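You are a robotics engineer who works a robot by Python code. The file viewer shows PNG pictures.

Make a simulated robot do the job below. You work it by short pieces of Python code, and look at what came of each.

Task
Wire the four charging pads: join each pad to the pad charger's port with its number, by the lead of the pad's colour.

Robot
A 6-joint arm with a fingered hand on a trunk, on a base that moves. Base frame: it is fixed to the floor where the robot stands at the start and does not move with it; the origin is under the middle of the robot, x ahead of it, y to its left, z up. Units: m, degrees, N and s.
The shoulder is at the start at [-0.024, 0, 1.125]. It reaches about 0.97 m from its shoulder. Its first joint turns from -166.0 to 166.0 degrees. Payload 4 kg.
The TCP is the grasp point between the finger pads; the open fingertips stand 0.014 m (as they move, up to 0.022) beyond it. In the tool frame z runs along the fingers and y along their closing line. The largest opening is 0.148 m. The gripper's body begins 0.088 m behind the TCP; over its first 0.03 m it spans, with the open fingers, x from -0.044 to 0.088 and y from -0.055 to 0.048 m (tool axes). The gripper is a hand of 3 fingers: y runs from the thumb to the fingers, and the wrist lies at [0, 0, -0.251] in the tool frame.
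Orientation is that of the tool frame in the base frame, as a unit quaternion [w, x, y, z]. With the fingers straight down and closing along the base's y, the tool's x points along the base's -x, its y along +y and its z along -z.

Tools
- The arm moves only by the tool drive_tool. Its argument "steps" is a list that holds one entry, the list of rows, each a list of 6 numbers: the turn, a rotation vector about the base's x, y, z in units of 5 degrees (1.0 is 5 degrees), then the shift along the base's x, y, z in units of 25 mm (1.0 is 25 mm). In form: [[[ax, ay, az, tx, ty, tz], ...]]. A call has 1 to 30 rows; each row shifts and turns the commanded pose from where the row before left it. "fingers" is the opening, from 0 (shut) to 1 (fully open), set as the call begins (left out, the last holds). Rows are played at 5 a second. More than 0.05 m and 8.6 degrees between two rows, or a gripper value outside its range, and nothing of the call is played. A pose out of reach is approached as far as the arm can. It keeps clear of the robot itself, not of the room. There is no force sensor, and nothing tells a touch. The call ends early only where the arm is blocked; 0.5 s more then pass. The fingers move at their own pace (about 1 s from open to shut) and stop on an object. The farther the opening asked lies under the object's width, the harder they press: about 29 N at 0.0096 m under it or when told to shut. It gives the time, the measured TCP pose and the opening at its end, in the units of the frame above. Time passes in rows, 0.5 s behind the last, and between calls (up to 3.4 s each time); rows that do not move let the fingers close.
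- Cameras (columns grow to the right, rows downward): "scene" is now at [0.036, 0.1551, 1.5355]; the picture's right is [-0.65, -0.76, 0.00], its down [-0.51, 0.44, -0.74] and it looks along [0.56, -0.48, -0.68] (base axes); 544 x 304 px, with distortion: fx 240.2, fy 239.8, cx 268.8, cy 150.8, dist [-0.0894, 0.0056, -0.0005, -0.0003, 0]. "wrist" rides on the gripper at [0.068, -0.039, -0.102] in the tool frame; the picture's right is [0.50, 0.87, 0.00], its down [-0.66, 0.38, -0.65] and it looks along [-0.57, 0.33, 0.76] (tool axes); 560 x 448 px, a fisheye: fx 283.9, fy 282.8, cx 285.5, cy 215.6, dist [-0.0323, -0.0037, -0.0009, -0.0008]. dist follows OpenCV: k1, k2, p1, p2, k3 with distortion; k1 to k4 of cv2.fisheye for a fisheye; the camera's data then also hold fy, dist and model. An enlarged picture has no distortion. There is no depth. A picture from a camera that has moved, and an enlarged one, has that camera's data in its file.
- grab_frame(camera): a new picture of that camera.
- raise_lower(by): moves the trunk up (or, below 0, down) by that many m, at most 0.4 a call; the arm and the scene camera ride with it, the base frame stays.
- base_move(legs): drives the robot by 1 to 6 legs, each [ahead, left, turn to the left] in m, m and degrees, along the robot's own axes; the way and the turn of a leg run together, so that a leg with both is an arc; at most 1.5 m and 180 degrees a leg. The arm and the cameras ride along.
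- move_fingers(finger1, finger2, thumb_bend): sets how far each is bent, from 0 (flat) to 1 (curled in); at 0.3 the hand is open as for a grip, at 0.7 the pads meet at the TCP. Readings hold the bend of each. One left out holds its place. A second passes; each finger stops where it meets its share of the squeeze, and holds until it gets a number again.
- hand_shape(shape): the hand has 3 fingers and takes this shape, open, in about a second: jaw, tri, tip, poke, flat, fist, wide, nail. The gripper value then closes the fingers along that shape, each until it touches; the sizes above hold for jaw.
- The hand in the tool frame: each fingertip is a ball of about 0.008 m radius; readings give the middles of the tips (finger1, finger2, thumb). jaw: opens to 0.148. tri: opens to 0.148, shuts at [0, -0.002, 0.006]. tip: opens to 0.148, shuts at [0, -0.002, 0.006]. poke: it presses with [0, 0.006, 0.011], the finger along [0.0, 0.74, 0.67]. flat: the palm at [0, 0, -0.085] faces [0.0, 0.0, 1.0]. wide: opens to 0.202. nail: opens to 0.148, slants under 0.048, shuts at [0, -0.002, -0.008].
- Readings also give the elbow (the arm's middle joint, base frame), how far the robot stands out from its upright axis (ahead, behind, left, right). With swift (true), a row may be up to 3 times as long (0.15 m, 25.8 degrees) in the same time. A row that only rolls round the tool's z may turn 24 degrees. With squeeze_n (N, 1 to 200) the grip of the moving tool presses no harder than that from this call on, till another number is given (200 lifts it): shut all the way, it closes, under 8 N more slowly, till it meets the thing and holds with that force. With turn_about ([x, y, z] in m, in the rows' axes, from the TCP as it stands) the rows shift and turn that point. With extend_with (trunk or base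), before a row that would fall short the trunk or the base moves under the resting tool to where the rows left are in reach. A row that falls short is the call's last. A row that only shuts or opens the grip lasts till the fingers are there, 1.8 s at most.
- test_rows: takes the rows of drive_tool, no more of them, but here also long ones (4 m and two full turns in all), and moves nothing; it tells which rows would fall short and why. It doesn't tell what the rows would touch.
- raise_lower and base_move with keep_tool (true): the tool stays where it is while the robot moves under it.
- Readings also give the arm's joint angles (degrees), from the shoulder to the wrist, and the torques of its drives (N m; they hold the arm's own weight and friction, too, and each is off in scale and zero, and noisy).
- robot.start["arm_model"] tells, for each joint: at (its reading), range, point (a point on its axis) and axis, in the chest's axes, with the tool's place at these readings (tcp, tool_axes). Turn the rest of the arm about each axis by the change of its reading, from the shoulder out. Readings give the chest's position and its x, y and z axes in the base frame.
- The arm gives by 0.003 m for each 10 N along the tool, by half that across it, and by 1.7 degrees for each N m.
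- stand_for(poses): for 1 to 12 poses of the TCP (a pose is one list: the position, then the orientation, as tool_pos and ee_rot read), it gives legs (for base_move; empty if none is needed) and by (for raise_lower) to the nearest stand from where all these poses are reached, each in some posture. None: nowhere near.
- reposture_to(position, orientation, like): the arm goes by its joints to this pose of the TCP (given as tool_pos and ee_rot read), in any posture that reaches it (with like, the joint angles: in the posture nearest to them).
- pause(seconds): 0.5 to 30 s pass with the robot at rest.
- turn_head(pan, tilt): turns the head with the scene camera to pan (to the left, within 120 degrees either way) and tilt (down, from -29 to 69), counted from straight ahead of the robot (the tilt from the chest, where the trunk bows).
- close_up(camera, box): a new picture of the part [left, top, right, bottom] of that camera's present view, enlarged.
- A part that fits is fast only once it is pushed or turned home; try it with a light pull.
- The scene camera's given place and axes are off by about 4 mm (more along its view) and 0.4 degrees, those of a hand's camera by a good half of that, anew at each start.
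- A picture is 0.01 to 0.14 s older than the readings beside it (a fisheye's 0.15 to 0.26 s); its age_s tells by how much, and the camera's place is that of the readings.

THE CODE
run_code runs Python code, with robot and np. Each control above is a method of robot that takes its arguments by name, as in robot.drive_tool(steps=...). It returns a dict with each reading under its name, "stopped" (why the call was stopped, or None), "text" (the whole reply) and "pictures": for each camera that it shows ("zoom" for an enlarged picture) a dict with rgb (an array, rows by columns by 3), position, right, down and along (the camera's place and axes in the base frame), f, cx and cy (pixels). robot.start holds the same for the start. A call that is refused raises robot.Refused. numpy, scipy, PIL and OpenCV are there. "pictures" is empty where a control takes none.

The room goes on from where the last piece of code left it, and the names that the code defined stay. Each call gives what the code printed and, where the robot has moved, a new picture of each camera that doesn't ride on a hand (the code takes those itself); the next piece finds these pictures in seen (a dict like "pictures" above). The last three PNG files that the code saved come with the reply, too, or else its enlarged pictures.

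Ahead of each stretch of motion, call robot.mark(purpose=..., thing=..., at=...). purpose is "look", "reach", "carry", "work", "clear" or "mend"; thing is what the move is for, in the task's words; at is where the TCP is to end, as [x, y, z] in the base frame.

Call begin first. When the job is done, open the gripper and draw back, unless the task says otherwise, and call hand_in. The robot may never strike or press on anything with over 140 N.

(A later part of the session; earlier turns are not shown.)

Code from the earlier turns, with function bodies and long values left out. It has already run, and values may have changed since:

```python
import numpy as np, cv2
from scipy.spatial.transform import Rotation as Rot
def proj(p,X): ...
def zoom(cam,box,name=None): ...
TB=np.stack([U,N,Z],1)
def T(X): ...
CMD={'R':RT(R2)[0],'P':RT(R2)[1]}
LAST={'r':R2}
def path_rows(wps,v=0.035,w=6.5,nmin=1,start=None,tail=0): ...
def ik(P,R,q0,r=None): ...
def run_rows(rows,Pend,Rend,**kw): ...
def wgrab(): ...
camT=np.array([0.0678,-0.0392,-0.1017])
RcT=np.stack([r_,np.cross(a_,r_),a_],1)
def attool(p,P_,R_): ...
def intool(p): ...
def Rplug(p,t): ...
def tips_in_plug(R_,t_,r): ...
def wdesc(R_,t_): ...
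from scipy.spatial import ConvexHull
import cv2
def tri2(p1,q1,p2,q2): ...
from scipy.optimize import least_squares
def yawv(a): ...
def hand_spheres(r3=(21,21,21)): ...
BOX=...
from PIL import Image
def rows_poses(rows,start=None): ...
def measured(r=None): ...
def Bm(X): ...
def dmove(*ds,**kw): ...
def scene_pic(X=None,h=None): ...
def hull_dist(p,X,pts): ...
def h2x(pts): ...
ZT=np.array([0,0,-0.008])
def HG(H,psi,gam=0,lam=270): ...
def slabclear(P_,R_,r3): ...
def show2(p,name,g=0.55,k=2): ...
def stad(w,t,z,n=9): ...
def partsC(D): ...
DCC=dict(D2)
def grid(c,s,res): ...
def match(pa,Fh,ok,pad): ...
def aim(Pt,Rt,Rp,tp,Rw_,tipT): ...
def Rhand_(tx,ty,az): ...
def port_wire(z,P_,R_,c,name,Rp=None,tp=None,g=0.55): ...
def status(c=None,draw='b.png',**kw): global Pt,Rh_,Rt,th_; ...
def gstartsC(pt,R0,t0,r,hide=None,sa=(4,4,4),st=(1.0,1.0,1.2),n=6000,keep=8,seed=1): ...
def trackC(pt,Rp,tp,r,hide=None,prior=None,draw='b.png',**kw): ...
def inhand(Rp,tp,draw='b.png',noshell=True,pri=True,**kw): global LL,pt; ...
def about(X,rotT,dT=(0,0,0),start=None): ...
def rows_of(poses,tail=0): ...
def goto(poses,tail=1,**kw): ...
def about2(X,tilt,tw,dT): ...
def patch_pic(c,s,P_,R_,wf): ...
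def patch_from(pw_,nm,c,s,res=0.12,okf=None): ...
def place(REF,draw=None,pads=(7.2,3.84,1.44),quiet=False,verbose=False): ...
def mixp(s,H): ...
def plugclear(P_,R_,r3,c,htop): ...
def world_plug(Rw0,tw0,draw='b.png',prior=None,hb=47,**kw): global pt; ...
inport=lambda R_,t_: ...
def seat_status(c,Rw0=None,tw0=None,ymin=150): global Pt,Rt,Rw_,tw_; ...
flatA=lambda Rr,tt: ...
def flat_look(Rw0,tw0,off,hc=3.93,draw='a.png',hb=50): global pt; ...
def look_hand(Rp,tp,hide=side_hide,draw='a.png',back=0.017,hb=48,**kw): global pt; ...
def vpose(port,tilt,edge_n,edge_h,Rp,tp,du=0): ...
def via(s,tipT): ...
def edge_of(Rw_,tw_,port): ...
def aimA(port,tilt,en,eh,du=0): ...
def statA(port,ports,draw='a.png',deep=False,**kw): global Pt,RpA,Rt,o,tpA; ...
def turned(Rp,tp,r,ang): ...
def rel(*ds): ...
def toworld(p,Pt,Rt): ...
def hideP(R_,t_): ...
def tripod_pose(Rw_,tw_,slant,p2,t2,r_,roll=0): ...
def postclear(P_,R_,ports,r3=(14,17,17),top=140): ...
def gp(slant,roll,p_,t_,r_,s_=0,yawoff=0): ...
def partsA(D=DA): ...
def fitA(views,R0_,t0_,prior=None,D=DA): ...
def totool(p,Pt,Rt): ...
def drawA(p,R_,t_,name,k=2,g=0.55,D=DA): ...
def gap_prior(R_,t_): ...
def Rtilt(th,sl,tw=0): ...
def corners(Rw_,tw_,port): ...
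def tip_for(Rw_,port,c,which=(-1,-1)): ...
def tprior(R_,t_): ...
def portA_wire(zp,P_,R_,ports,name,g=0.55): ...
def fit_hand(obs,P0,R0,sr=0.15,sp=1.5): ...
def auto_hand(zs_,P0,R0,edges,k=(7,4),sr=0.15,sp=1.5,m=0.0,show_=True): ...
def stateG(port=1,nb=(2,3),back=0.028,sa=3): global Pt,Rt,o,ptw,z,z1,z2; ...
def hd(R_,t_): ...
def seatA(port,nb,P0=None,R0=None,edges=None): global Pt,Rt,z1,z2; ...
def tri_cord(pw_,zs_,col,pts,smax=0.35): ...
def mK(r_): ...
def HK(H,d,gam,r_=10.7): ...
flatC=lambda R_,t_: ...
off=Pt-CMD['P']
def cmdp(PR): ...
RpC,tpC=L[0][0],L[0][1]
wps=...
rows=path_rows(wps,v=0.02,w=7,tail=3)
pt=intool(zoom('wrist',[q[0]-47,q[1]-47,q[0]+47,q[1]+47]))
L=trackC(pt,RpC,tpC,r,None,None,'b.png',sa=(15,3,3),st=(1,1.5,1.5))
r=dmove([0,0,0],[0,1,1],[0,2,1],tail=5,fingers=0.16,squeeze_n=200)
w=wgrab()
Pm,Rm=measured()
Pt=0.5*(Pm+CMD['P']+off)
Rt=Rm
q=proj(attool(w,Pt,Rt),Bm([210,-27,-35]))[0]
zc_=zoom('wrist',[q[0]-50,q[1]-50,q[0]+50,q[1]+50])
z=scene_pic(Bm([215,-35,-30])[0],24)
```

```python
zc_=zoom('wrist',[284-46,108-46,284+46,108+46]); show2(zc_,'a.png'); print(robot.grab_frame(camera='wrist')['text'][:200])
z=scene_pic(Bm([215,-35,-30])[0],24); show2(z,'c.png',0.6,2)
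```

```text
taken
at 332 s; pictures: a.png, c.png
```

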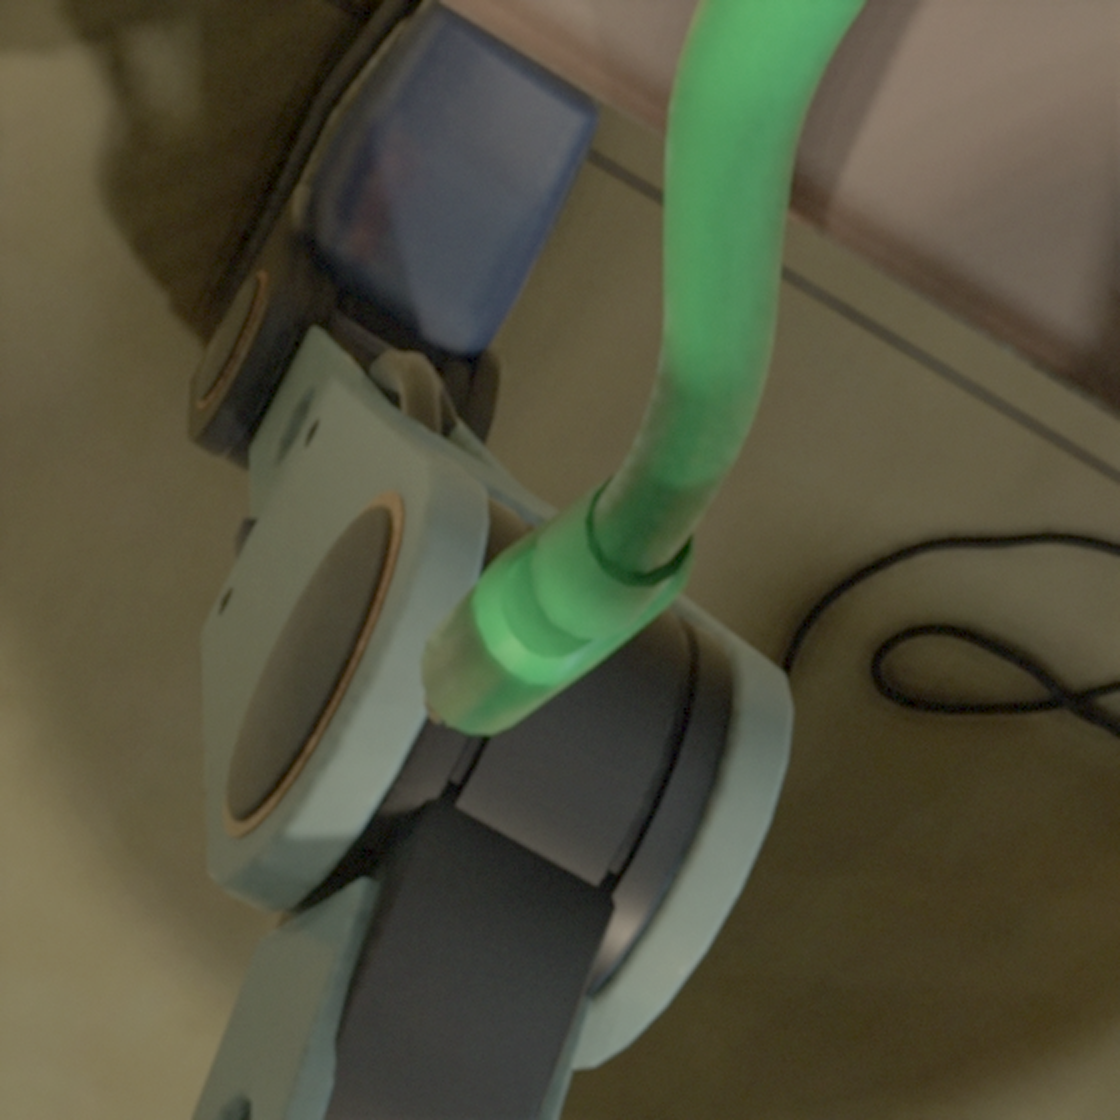

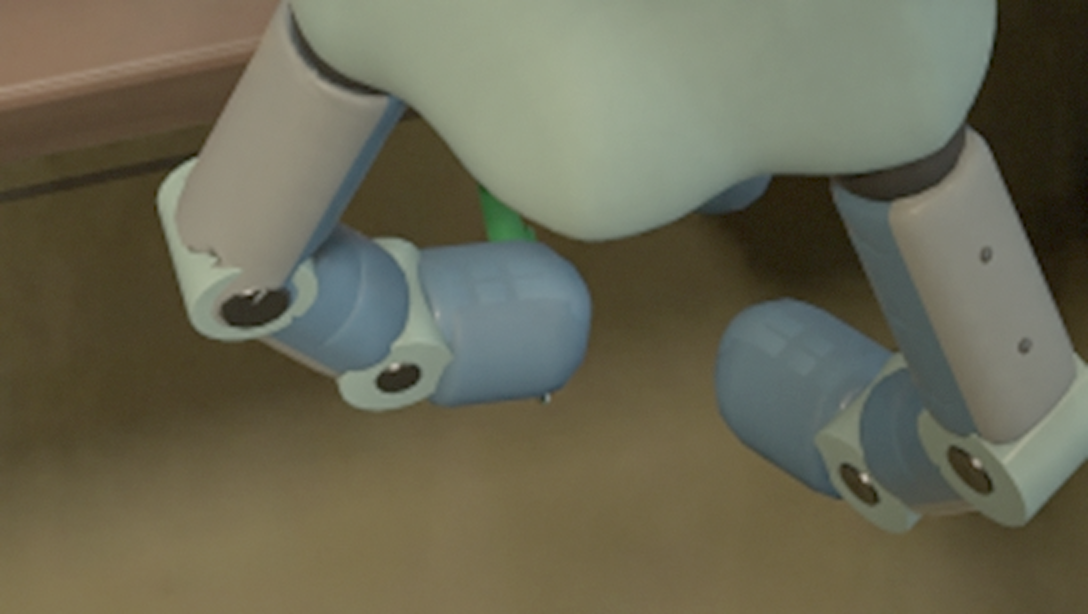

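```python
zcw=attool(zc_,Pt,Rt)
X1,e1=tri2(zcw,h2x([(640,535)])[0],z,h2x([(510,238)])[0]); X2,e2=tri2(zcw,h2x([(450,700)])[0],z,h2x([(540,396)])[0])
print((T(X1)*1000).round(1),e1,(T(X2)*1000).round(1),e2,np.linalg.norm(X2-X1)*1000)
ax=(X2-X1)/np.linalg.norm(X2-X1)
def fitC(views,R0_,t0_,prior=None):
    PP=partsC(DCC); L_=DCC['sl']+DCC['bl']; PP['rear']=stad(DCC['bw']-DCC['cr'],DCC['bt']-DCC['cr'],-L_); PP['end']=stad(DCC['r1'],DCC['r1'],-L_-DCC['rl'])
    def f(x):
        R_=Rot.from_rotvec(np.radians(x[3:])).as_matrix()@R0_; t_=t0_+x[:3]/1000; res=[]
        for p,ob,sg in views:
            for nm,pts in ob.items(): res+=list(hull_dist(p,t_+PP[nm]/1000@R_.T,h2x(pts))/sg)
        return np.array(res+(list(prior(R_,t_)) if prior else []))
    s=least_squares(f,np.zeros(6),loss='soft_l1'); x=s.x; s.sd=np.sqrt(np.diag(np.linalg.pinv(s.jac.T@s.jac)))
    return Rot.from_rotvec(np.radians(x[3:])).as_matrix()@R0_,t0_+x[:3]/1000,s
def drawC(p,R_,t_,name,k=2,g=0.55):
    im=cv2.resize((255*(p['rgb']/255.)**g).astype(np.uint8),None,fx=k,fy=k,interpolation=cv2.INTER_CUBIC)
    PP=partsC(DCC); L_=DCC['sl']+DCC['bl']; PP['rear']=stad(DCC['bw']-DCC['cr'],DCC['bt']-DCC['cr'],-L_)
    for nm,X in PP.items():
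        q=(proj(p,t_+X/1000@R_.T)+0.5)*k-0.5; h=q[ConvexHull(q).vertices]
        cv2.polylines(im,[np.round(h*16).astype(np.int32)],True,{'body':(0,255,255),'shell':(255,255,0),'rel':(255,128,255),'rear':(255,80,80)}[nm],1,cv2.LINE_AA,4)
    if name: Image.fromarray(im).save(name)
    return im
ob={'body':[(535,532),(500,556),(470,592),(430,645),(425,680),(440,718),(480,735),(510,728),(560,685),(610,641)],'end':[(588,520),(600,560),(640,584),(680,570),(692,548),(598,492)],'rel':[(575,505),(665,605)]}
best=[]
for a in range(0,180,30):
    y0=np.cross(ax,yawv(a)); y0/=np.linalg.norm(y0); R0=Rplug(ax,y0)
    R1,t1,s=fitC([(zcw,ob,1.5)],R0,X1+ax*0.0333,prior=lambda R_,t_:np.r_[(proj(z,t_-R_[:,2]*0.0333)[0]-h2x([(510,238)])[0])/6,(proj(z,t_)[0]-h2x([(540,394)])[0])/6]); best.append((s.cost,R1,t1,s)); print(a,round(s.cost,1),wdesc(R1,t1))
_,R1,t1,s=min(best,key=lambda x:x[0]); drawC(zcw,R1,t1,'a.png'); drawC(z,R1,t1,'b.png'); print(s.sd.round(1))
```

```text
[214.6 -25.8 -29.6] [1.0, 1.0] [214.5 -45.  -42.2] [1.0, 1.0] 22.924303262382264
0 12.0 tip [217.21 -45.07 -46.77] axis [ 0.111 -0.684 -0.721] (yaw -80.8) top [ 0.922 -0.201  0.332]
30 10.3 tip [217.42 -44.69 -45.82] axis [ 0.125 -0.686 -0.717] (yaw -79.6) top [ 0.86  -0.285  0.423]
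60 10.3 tip [217.42 -44.71 -45.86] axis [ 0.125 -0.686 -0.717] (yaw -79.7) top [ 0.86  -0.286  0.423]
90 12.0 tip [217.21 -45.07 -46.77] axis [ 0.111 -0.684 -0.721] (yaw -80.8) top [ 0.922 -0.201  0.332]
120 12.0 tip [217.21 -45.07 -46.77] axis [ 0.111 -0.684 -0.721] (yaw -80.8) top [ 0.922 -0.201  0.332]
150 10.3 tip [217.43 -44.72 -45.87] axis [ 0.125 -0.686 -0.717] (yaw -79.7) top [-0.86   0.285 -0.423]
[0.9 0.3 1.3 3.8 1.2 2.7]
at 332 s; pictures: a.png, b.png
```

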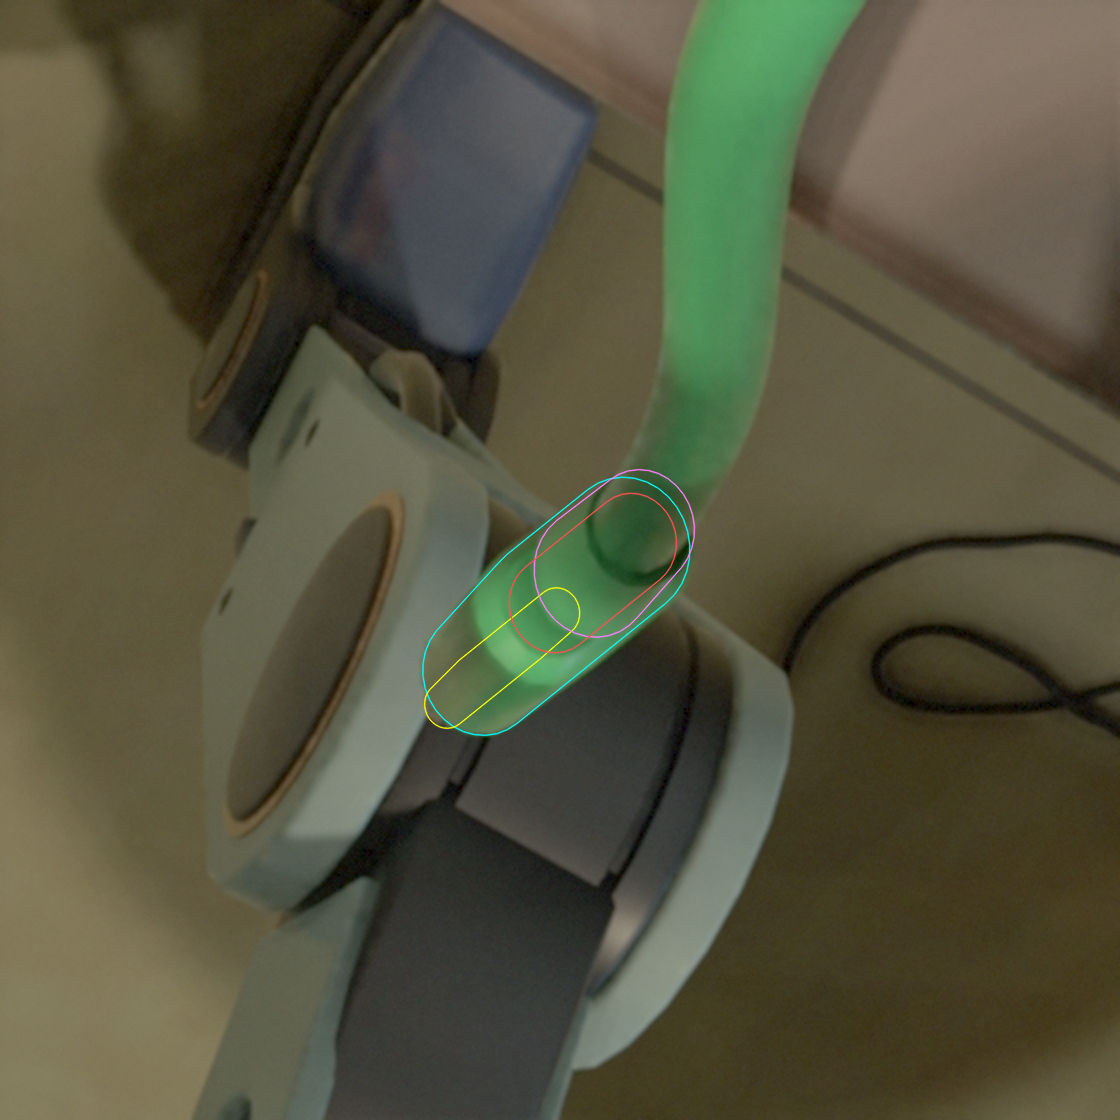

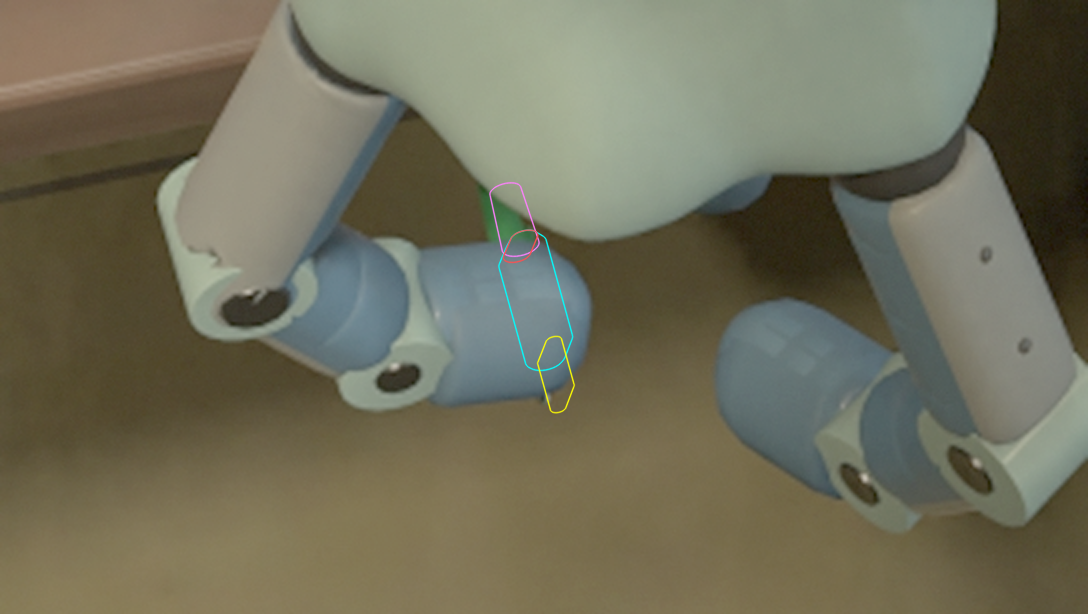

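```python
import inspect, linecache
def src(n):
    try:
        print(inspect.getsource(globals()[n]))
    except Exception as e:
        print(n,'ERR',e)
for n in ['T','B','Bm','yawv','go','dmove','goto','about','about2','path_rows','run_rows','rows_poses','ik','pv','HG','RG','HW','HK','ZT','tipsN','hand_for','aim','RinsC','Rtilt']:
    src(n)
```

```text
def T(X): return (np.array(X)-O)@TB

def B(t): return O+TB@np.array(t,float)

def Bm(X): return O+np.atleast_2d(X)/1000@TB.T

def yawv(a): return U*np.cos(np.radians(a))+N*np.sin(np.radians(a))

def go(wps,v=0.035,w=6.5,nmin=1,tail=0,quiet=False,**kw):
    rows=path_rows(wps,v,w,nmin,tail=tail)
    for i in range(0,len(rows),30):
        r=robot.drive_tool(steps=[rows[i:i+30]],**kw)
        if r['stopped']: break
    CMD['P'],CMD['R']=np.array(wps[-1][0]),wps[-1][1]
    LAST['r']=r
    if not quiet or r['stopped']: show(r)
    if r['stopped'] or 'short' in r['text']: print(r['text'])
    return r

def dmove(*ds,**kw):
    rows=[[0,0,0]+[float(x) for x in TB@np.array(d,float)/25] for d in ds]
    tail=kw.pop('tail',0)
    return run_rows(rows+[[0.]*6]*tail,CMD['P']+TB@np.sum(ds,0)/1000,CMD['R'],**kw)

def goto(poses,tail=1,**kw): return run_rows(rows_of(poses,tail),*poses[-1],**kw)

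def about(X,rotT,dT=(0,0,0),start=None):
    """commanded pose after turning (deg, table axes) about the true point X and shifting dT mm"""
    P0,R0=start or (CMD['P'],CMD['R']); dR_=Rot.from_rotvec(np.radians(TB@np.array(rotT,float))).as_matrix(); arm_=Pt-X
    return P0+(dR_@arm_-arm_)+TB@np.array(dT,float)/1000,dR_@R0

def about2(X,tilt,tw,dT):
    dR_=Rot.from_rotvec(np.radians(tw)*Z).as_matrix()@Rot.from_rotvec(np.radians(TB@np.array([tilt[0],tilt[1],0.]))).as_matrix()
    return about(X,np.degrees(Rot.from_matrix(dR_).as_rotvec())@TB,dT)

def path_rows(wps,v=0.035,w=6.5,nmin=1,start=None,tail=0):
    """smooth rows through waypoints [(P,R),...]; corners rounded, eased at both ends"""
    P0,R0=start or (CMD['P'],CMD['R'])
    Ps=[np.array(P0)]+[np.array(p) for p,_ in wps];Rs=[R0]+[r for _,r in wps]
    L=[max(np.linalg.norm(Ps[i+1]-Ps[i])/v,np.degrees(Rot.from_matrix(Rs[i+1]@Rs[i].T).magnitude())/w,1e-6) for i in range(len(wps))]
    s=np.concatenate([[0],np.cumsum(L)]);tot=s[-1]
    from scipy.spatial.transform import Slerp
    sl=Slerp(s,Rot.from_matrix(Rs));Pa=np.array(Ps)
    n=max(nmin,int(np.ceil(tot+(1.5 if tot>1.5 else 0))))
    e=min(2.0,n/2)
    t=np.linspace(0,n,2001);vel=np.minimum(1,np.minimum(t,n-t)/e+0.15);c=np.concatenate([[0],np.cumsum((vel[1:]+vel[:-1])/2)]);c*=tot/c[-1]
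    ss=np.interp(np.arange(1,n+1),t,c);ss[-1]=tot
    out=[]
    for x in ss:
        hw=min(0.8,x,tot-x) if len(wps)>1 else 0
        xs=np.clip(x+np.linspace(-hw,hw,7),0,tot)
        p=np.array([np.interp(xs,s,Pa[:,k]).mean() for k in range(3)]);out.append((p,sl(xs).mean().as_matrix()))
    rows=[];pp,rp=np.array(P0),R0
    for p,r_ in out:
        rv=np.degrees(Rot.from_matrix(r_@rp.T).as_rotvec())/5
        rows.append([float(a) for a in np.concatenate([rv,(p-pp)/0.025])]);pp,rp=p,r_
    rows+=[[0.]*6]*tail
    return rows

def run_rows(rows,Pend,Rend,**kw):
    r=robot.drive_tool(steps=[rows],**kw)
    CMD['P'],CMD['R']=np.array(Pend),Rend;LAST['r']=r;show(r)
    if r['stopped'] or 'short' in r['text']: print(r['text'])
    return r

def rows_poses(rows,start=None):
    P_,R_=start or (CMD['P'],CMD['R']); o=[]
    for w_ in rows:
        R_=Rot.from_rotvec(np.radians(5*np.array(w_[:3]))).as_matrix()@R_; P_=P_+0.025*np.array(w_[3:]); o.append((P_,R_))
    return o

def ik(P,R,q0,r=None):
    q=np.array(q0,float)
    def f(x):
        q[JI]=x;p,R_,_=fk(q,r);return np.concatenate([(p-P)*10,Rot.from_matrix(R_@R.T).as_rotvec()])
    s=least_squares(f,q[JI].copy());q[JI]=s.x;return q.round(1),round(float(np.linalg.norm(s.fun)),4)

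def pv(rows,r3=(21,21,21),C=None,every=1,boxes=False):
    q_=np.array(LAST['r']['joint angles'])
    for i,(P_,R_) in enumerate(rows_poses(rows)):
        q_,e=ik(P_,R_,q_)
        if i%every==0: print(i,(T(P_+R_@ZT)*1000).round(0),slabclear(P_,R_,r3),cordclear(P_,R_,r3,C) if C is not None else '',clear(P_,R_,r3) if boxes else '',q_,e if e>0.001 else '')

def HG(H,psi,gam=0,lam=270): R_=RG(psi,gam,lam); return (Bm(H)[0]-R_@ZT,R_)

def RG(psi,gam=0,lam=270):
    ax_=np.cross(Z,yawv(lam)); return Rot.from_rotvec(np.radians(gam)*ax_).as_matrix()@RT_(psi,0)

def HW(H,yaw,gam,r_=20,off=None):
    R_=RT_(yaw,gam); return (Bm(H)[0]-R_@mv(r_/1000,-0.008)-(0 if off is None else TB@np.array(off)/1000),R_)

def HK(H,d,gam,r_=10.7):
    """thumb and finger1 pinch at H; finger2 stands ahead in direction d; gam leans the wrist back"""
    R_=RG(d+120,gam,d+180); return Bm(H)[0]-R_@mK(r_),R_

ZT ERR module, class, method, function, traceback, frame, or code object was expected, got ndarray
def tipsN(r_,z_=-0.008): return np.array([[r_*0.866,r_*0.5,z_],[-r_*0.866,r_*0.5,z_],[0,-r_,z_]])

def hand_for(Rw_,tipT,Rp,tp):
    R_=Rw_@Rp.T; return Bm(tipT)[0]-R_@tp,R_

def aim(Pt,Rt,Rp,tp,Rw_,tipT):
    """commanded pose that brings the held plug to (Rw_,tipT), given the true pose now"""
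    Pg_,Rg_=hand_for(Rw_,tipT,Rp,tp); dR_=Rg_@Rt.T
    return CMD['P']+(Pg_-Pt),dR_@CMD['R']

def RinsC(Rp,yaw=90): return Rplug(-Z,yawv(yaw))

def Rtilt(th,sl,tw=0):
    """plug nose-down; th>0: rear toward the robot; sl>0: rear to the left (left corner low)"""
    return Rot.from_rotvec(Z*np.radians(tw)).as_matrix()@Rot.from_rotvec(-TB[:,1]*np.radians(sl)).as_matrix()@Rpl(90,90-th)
at 332 s; pictures: none, as the robot has not moved
```

```python
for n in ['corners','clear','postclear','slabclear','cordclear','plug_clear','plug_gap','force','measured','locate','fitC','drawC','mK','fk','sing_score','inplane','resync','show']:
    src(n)
print(ZT, RcT, camT)
s=robot.grab_frame(camera='scene')['pictures']['scene']; show2(s,'a.png',g=0.8)
w=wgrab(); show2(w,'b.png')
```

```text
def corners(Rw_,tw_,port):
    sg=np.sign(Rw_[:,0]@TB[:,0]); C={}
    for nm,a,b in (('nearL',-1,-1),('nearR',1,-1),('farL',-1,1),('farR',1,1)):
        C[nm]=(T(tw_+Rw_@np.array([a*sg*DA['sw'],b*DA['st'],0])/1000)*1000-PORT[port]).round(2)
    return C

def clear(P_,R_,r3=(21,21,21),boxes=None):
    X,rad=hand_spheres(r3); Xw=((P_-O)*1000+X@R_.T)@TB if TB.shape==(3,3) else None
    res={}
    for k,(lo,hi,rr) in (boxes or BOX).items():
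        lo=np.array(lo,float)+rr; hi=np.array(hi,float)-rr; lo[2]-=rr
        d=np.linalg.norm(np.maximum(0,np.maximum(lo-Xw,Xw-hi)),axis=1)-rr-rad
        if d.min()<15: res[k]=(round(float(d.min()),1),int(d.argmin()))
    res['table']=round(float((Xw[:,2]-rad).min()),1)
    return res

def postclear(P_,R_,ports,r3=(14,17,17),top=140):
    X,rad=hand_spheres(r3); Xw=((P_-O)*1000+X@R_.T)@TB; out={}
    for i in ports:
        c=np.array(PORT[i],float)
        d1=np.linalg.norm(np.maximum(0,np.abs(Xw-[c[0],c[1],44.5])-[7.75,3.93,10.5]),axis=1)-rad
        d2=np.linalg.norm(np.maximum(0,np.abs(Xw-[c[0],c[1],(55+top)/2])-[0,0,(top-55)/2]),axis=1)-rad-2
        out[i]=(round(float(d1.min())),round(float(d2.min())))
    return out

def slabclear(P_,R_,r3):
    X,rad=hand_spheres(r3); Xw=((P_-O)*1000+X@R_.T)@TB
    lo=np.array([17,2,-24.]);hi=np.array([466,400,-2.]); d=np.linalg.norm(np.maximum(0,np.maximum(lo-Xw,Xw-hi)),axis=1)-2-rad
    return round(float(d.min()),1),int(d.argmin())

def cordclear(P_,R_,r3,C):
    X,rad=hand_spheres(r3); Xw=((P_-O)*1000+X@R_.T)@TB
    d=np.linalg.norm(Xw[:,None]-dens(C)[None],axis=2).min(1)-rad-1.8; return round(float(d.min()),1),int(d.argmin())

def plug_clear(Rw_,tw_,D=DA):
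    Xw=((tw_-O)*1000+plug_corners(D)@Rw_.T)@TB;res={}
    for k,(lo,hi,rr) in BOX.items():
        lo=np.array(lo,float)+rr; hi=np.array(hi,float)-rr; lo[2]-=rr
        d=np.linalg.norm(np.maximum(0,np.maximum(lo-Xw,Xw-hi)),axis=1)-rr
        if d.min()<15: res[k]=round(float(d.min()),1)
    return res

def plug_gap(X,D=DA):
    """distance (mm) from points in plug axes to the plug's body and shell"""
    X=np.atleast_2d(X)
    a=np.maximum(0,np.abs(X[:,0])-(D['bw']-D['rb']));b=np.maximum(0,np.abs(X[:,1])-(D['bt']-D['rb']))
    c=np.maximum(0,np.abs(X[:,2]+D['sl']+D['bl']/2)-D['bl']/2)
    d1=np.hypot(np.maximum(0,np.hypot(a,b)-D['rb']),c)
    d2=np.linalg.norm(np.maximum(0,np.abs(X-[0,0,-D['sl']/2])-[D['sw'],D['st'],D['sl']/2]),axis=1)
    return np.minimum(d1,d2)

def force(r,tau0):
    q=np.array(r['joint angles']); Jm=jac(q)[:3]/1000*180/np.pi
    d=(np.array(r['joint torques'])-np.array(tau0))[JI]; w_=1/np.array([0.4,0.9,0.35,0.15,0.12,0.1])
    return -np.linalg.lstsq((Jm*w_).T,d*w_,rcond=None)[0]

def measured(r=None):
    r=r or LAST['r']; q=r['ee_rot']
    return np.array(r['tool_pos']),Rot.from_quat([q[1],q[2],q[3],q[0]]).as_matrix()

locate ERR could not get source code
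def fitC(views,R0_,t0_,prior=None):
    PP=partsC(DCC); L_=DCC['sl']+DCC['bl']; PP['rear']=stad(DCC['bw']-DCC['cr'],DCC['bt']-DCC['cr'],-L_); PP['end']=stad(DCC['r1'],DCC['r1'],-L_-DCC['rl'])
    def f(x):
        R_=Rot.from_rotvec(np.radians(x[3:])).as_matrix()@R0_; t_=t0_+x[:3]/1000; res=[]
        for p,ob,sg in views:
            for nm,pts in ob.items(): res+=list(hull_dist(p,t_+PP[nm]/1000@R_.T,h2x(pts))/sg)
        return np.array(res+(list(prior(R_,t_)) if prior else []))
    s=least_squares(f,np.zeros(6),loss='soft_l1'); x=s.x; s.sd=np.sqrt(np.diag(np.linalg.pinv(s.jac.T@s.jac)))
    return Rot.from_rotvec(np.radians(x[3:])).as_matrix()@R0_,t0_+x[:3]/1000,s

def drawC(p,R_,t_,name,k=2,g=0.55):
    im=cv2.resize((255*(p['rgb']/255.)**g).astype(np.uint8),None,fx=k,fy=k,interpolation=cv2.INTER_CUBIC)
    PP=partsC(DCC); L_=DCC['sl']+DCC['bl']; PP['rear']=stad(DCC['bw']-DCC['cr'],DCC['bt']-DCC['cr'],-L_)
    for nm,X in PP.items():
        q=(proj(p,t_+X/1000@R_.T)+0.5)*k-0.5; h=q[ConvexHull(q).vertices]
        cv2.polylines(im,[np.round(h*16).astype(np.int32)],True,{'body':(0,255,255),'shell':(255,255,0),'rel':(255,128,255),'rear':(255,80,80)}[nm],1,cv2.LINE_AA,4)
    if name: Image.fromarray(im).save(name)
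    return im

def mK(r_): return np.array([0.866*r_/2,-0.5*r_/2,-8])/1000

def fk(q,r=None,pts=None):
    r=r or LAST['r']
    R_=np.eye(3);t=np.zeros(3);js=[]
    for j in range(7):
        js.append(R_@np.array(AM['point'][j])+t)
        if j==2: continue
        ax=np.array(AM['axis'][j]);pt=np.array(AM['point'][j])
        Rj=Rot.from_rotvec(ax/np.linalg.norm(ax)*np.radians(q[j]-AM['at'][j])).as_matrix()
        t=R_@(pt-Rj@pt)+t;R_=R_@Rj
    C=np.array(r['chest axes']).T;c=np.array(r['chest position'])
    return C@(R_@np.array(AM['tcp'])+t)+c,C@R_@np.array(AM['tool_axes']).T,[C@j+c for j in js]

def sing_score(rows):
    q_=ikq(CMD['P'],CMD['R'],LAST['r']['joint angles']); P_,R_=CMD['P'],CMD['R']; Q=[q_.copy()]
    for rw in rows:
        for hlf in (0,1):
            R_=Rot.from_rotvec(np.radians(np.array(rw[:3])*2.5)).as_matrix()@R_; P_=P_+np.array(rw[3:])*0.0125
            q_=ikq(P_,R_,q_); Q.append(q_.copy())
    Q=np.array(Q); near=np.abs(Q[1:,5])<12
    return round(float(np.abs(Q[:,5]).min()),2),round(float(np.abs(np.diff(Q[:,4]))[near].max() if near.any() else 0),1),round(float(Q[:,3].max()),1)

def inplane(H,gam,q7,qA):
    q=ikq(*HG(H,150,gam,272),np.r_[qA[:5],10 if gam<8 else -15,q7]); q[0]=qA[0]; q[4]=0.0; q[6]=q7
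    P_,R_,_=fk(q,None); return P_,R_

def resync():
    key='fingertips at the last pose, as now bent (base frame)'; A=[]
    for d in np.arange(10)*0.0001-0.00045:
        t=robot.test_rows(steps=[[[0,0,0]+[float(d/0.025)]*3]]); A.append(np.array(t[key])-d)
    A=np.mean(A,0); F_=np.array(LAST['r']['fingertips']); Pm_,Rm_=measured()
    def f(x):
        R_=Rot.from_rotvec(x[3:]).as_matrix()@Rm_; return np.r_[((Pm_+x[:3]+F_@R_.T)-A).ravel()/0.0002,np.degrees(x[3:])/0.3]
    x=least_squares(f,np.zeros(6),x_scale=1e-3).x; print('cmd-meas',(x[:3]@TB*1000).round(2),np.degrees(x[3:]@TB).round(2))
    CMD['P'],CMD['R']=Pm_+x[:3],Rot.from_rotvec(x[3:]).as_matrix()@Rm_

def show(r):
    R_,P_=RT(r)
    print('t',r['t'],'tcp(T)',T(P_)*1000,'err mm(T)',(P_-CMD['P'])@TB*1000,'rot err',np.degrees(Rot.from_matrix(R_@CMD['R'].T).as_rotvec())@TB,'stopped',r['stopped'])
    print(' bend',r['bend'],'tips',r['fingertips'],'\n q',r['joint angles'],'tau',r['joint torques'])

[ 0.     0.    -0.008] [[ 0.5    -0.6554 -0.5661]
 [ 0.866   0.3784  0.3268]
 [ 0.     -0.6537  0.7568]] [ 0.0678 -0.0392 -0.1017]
at 332 s; pictures: a.png, b.png
```

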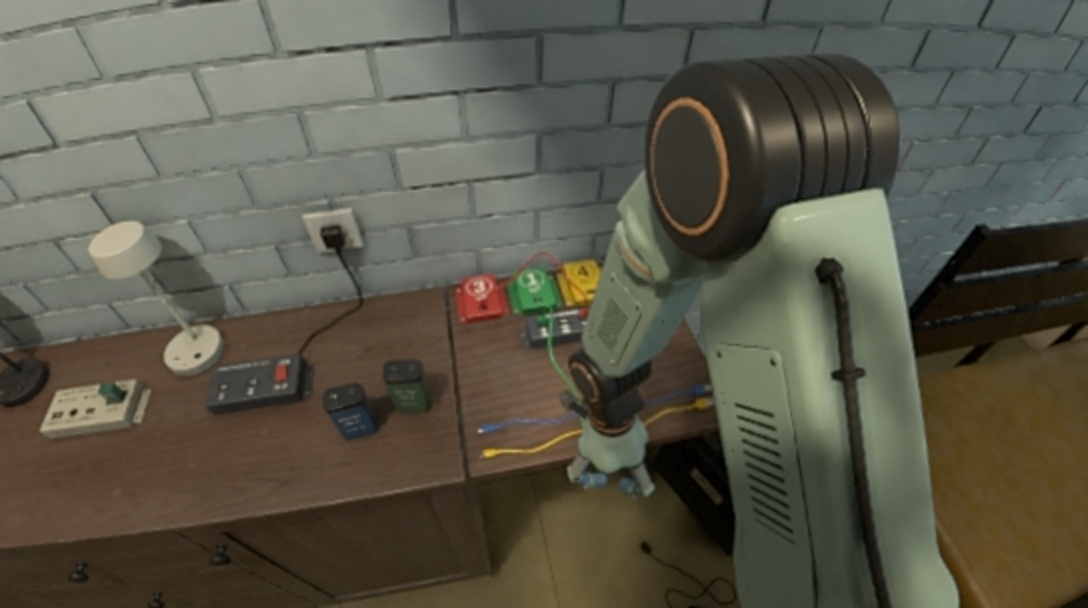

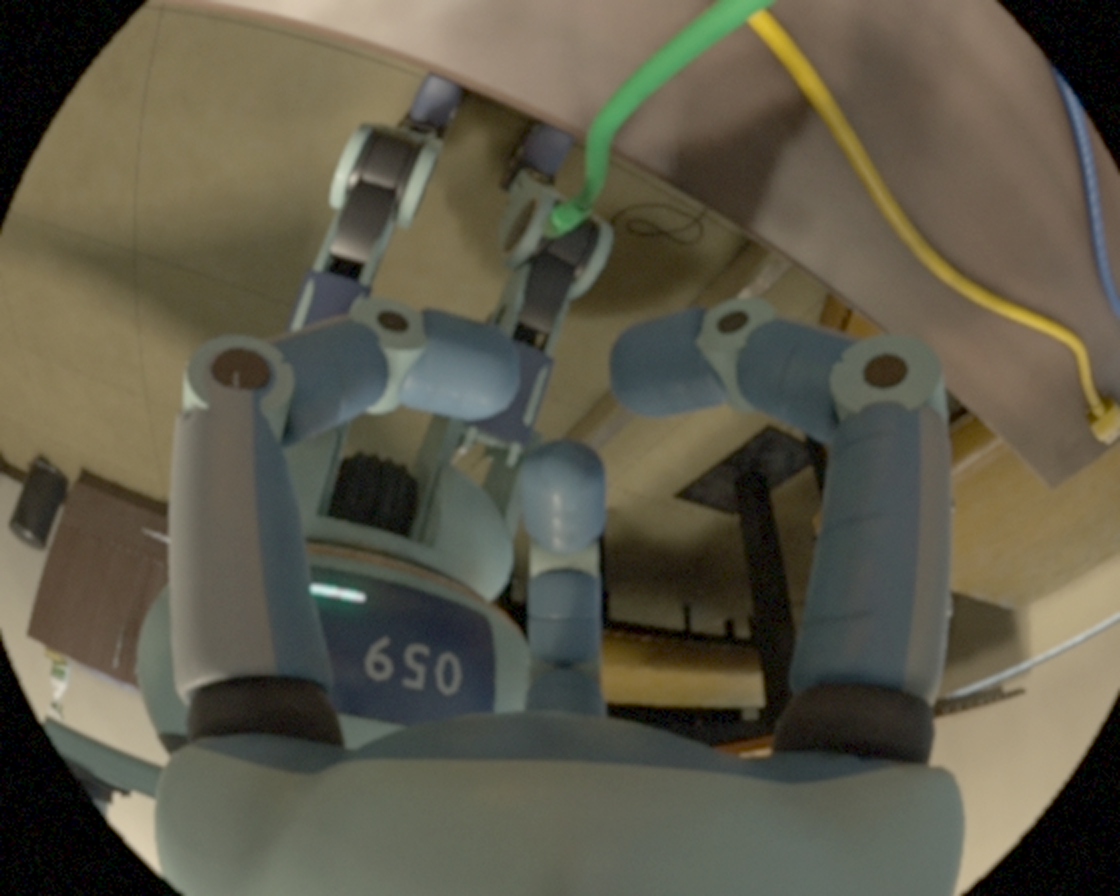

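```python
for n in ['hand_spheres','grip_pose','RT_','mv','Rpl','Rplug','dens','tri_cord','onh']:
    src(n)
print(BOX)
print(wdesc(R1,t1)); r=LAST['r']; print({k:r[k] for k in r if k not in('pictures','text')})
X,rad=hand_spheres((17,17,17)); print(np.c_[X,rad].round(1))
```

```text
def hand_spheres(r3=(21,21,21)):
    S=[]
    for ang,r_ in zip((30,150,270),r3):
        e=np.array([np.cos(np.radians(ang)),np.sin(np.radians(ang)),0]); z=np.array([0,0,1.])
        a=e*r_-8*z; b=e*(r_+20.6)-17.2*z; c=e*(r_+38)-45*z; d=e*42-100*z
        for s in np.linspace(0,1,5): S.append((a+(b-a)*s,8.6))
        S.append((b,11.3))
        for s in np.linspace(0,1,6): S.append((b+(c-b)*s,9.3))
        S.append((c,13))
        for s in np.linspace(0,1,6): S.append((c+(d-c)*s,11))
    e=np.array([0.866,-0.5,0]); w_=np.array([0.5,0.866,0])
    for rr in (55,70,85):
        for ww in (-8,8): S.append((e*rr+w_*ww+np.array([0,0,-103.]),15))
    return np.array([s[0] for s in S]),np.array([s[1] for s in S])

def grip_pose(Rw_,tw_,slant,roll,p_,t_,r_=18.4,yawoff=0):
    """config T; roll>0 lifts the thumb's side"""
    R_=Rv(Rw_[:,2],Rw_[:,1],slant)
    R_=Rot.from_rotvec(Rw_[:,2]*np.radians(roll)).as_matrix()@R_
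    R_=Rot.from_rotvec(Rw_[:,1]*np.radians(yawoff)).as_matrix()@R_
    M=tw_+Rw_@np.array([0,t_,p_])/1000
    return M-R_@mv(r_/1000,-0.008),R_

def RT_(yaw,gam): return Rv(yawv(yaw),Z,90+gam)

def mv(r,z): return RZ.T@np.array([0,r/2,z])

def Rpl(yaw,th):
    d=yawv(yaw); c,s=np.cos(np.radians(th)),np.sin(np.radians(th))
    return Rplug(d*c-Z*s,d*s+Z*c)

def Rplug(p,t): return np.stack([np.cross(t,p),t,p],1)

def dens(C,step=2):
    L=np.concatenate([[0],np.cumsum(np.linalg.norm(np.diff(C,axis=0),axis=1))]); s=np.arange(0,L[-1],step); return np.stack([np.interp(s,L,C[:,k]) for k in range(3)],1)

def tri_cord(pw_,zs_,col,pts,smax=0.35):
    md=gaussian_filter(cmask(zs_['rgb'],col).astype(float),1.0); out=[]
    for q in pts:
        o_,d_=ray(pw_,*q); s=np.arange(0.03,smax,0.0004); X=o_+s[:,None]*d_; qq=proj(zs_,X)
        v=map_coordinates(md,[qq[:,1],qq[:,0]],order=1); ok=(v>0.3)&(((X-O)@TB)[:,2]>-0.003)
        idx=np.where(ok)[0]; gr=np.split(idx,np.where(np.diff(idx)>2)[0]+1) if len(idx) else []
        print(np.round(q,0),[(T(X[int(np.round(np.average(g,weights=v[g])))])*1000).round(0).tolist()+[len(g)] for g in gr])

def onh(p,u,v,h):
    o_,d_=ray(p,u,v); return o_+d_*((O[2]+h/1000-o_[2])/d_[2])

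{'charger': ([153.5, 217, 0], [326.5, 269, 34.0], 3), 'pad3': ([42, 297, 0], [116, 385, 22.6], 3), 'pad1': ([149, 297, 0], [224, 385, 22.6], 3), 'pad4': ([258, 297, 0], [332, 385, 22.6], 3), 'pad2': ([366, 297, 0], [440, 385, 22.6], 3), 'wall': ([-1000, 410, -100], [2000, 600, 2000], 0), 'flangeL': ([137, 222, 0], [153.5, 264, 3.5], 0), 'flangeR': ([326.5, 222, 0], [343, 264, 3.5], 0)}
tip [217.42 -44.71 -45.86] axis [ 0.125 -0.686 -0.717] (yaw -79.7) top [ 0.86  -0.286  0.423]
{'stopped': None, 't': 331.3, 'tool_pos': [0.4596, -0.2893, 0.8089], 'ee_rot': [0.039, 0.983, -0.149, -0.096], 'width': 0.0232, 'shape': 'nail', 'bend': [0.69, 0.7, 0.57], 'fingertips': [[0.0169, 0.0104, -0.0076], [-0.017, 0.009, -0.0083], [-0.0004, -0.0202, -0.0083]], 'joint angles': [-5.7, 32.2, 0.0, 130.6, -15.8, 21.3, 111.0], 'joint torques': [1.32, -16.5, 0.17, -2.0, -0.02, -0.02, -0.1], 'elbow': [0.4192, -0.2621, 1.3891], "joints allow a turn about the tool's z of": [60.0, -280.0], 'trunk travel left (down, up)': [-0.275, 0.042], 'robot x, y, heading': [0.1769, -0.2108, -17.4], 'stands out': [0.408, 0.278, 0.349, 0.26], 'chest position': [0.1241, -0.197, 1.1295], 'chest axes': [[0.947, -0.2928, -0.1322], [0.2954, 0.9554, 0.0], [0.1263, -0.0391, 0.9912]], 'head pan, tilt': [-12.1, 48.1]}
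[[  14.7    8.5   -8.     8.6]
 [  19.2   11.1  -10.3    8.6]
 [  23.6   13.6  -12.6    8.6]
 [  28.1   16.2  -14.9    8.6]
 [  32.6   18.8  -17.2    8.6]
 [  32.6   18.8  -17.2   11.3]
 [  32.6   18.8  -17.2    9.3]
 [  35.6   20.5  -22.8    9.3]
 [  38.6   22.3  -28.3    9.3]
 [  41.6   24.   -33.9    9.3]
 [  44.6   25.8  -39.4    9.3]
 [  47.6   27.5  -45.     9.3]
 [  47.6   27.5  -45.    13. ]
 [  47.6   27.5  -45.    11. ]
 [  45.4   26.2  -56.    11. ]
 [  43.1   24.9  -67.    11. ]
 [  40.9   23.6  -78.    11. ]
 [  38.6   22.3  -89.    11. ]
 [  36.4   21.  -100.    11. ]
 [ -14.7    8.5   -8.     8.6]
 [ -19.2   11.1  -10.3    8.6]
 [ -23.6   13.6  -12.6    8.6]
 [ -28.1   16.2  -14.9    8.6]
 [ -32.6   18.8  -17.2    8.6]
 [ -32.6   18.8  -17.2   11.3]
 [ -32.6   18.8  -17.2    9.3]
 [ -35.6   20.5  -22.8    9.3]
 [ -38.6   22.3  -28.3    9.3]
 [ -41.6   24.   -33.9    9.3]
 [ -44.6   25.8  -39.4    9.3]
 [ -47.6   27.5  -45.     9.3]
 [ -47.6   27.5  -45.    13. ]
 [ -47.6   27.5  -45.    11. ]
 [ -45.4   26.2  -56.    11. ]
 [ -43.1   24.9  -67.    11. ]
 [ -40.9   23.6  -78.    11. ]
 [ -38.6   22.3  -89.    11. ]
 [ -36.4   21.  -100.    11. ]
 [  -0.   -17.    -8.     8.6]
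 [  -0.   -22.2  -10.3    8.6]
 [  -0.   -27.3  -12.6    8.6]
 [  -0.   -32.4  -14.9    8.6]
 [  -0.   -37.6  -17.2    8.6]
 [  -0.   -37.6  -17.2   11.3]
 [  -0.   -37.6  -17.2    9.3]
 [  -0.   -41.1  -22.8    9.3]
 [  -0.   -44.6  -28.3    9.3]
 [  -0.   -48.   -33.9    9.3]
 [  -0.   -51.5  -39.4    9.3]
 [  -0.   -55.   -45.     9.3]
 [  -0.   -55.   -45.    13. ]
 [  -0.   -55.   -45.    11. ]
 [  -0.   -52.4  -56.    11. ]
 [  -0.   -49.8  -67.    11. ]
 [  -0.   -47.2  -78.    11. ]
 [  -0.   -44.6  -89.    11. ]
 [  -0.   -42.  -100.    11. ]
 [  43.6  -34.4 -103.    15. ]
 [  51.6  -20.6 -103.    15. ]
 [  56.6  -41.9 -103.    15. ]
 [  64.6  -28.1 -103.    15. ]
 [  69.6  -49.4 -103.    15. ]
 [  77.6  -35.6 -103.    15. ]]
at 332 s; pictures: none, as the robot has not moved
```

```python
a_=R1[:,2]; f_=R1[:,1]; w_=R1[:,0]
print('w',w_@TB)
res=[]
for p_ in (-20,-16):
  M=T(t1+a_*p_/1000)*1000
  for psi in range(-20,321,10):
    best=None
    for lam in range(0,360,15):
        for gam in range(0,50,3):
            P_,R_=HG(M,psi,gam,lam)
            ang=np.degrees(np.arccos(R_[:,2]@a_))
            if best is not None and ang>=best[0]: continue
            c=slabclear(P_,R_,(17,17,17))
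            if c[0]>=2: best=(round(ang,1),psi,gam,lam,c)
    print(p_,M.round(1),best)
```

```text
w [ 0.4954  0.6692 -0.5539]
-20 [214.9 -31.  -31.5] (np.float64(91.7), -20, 48, 270, (2.3, 43))
-20 [214.9 -31.  -31.5] (np.float64(91.7), -10, 48, 270, (3.1, 43))
-20 [214.9 -31.  -31.5] (np.float64(86.1), 0, 42, 285, (2.2, 43))
-20 [214.9 -31.  -31.5] (np.float64(80.1), 10, 36, 285, (2.4, 43))
-20 [214.9 -31.  -31.5] (np.float64(70.1), 20, 27, 300, (2.5, 43))
-20 [214.9 -31.  -31.5] (np.float64(56.0), 30, 12, 270, (3.2, 43))
-20 [214.9 -31.  -31.5] (np.float64(65.0), 40, 30, 225, (2.3, 5))
-20 [214.9 -31.  -31.5] (np.float64(74.5), 50, 42, 225, (2.2, 5))
-20 [214.9 -31.  -31.5] (np.float64(82.5), 60, 45, 240, (2.7, 5))
-20 [214.9 -31.  -31.5] (np.float64(89.3), 70, 48, 255, (3.5, 5))
-20 [214.9 -31.  -31.5] (np.float64(91.7), 80, 48, 270, (2.3, 5))
-20 [214.9 -31.  -31.5] (np.float64(91.7), 90, 48, 270, (2.1, 5))
-20 [214.9 -31.  -31.5] (np.float64(91.7), 100, 48, 270, (2.3, 5))
-20 [214.9 -31.  -31.5] (np.float64(91.7), 110, 48, 270, (3.1, 5))
-20 [214.9 -31.  -31.5] (np.float64(86.1), 120, 42, 285, (2.2, 5))
-20 [214.9 -31.  -31.5] (np.float64(80.1), 130, 36, 285, (2.4, 5))
-20 [214.9 -31.  -31.5] (np.float64(70.1), 140, 27, 300, (2.5, 5))
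-20 [214.9 -31.  -31.5] (np.float64(56.0), 150, 12, 270, (3.2, 5))
-20 [214.9 -31.  -31.5] (np.float64(65.0), 160, 30, 225, (2.3, 24))
-20 [214.9 -31.  -31.5] (np.float64(74.5), 170, 42, 225, (2.2, 24))
-20 [214.9 -31.  -31.5] (np.float64(82.5), 180, 45, 240, (2.7, 24))
-20 [214.9 -31.  -31.5] (np.float64(89.3), 190, 48, 255, (3.5, 24))
-20 [214.9 -31.  -31.5] (np.float64(91.7), 200, 48, 270, (2.3, 24))
-20 [214.9 -31.  -31.5] (np.float64(91.7), 210, 48, 270, (2.1, 24))
-20 [214.9 -31.  -31.5] (np.float64(91.7), 220, 48, 270, (2.3, 24))
-20 [214.9 -31.  -31.5] (np.float64(91.7), 230, 48, 270, (3.1, 24))
-20 [214.9 -31.  -31.5] (np.float64(86.1), 240, 42, 285, (2.2, 24))
-20 [214.9 -31.  -31.5] (np.float64(80.1), 250, 36, 285, (2.4, 24))
-20 [214.9 -31.  -31.5] (np.float64(70.1), 260, 27, 300, (2.5, 24))
-20 [214.9 -31.  -31.5] (np.float64(56.0), 270, 12, 270, (3.2, 24))
-20 [214.9 -31.  -31.5] (np.float64(65.0), 280, 30, 225, (2.3, 43))
-20 [214.9 -31.  -31.5] (np.float64(74.5), 290, 42, 225, (2.2, 43))
-20 [214.9 -31.  -31.5] (np.float64(82.5), 300, 45, 240, (2.7, 43))
-20 [214.9 -31.  -31.5] (np.float64(89.3), 310, 48, 255, (3.5, 43))
-20 [214.9 -31.  -31.5] (np.float64(91.7), 320, 48, 270, (2.3, 43))
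-16 [215.4 -33.7 -34.4] (np.float64(88.7), -20, 45, 270, (2.8, 43))
-16 [215.4 -33.7 -34.4] (np.float64(85.8), -10, 42, 270, (2.3, 43))
-16 [215.4 -33.7 -34.4] (np.float64(81.7), 0, 39, 300, (2.1, 43))
-16 [215.4 -33.7 -34.4] (np.float64(73.9), 10, 30, 270, (2.1, 43))
-16 [215.4 -33.7 -34.4] (np.float64(61.4), 20, 18, 300, (2.2, 43))
-16 [215.4 -33.7 -34.4] (np.float64(55.2), 30, 12, 255, (2.3, 50))
-16 [215.4 -33.7 -34.4] (np.float64(57.8), 40, 27, 210, (2.4, 5))
-16 [215.4 -33.7 -34.4] (np.float64(69.7), 50, 36, 225, (2.5, 5))
-16 [215.4 -33.7 -34.4] (np.float64(76.9), 60, 45, 225, (2.0, 5))
-16 [215.4 -33.7 -34.4] (np.float64(82.5), 70, 45, 240, (2.1, 5))
-16 [215.4 -33.7 -34.4] (np.float64(86.5), 80, 45, 255, (2.3, 5))
-16 [215.4 -33.7 -34.4] (np.float64(88.7), 90, 45, 270, (2.4, 5))
-16 [215.4 -33.7 -34.4] (np.float64(88.7), 100, 45, 270, (2.8, 5))
-16 [215.4 -33.7 -34.4] (np.float64(85.8), 110, 42, 270, (2.3, 5))
-16 [215.4 -33.7 -34.4] (np.float64(81.7), 120, 39, 300, (2.1, 5))
-16 [215.4 -33.7 -34.4] (np.float64(73.9), 130, 30, 270, (2.1, 5))
-16 [215.4 -33.7 -34.4] (np.float64(61.4), 140, 18, 300, (2.2, 5))
-16 [215.4 -33.7 -34.4] (np.float64(55.2), 150, 12, 255, (2.3, 12))
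-16 [215.4 -33.7 -34.4] (np.float64(57.8), 160, 27, 210, (2.4, 24))
-16 [215.4 -33.7 -34.4] (np.float64(69.7), 170, 36, 225, (2.5, 24))
-16 [215.4 -33.7 -34.4] (np.float64(76.9), 180, 45, 225, (2.0, 24))
-16 [215.4 -33.7 -34.4] (np.float64(82.5), 190, 45, 240, (2.1, 24))
-16 [215.4 -33.7 -34.4] (np.float64(86.5), 200, 45, 255, (2.3, 24))
-16 [215.4 -33.7 -34.4] (np.float64(88.7), 210, 45, 270, (2.4, 24))
-16 [215.4 -33.7 -34.4] (np.float64(88.7), 220, 45, 270, (2.8, 24))
-16 [215.4 -33.7 -34.4] (np.float64(85.8), 230, 42, 270, (2.3, 24))
-16 [215.4 -33.7 -34.4] (np.float64(81.7), 240, 39, 300, (2.1, 24))
-16 [215.4 -33.7 -34.4] (np.float64(73.9), 250, 30, 270, (2.1, 24))
-16 [215.4 -33.7 -34.4] (np.float64(61.4), 260, 18, 300, (2.2, 24))
-16 [215.4 -33.7 -34.4] (np.float64(55.2), 270, 12, 255, (2.3, 31))
-16 [215.4 -33.7 -34.4] (np.float64(57.8), 280, 27, 210, (2.4, 43))
-16 [215.4 -33.7 -34.4] (np.float64(69.7), 290, 36, 225, (2.5, 43))
-16 [215.4 -33.7 -34.4] (np.float64(76.9), 300, 45, 225, (2.0, 43))
-16 [215.4 -33.7 -34.4] (np.float64(82.5), 310, 45, 240, (2.1, 43))
-16 [215.4 -33.7 -34.4] (np.float64(86.5), 320, 45, 255, (2.3, 43))
at 332 s; pictures: none, as the robot has not moved
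```

```python
z=scene_pic(Bm([170,280,60])[0],40); show2(z,'a.png',g=0.7)
q=proj(wgrab(),t1-a_*0.03)[0]; print(q)
z2=zoom('wrist',[q[0]-50,q[1]-55,q[0]+50,q[1]+45]); show2(z2,'b.png',g=0.7)
z3=scene_pic(t1-a_*0.02,22); show2(z3,'c.png',g=0.7)
```

```text
[292.9444 104.0614]
at 332 s; pictures: a.png, b.png, c.png
```

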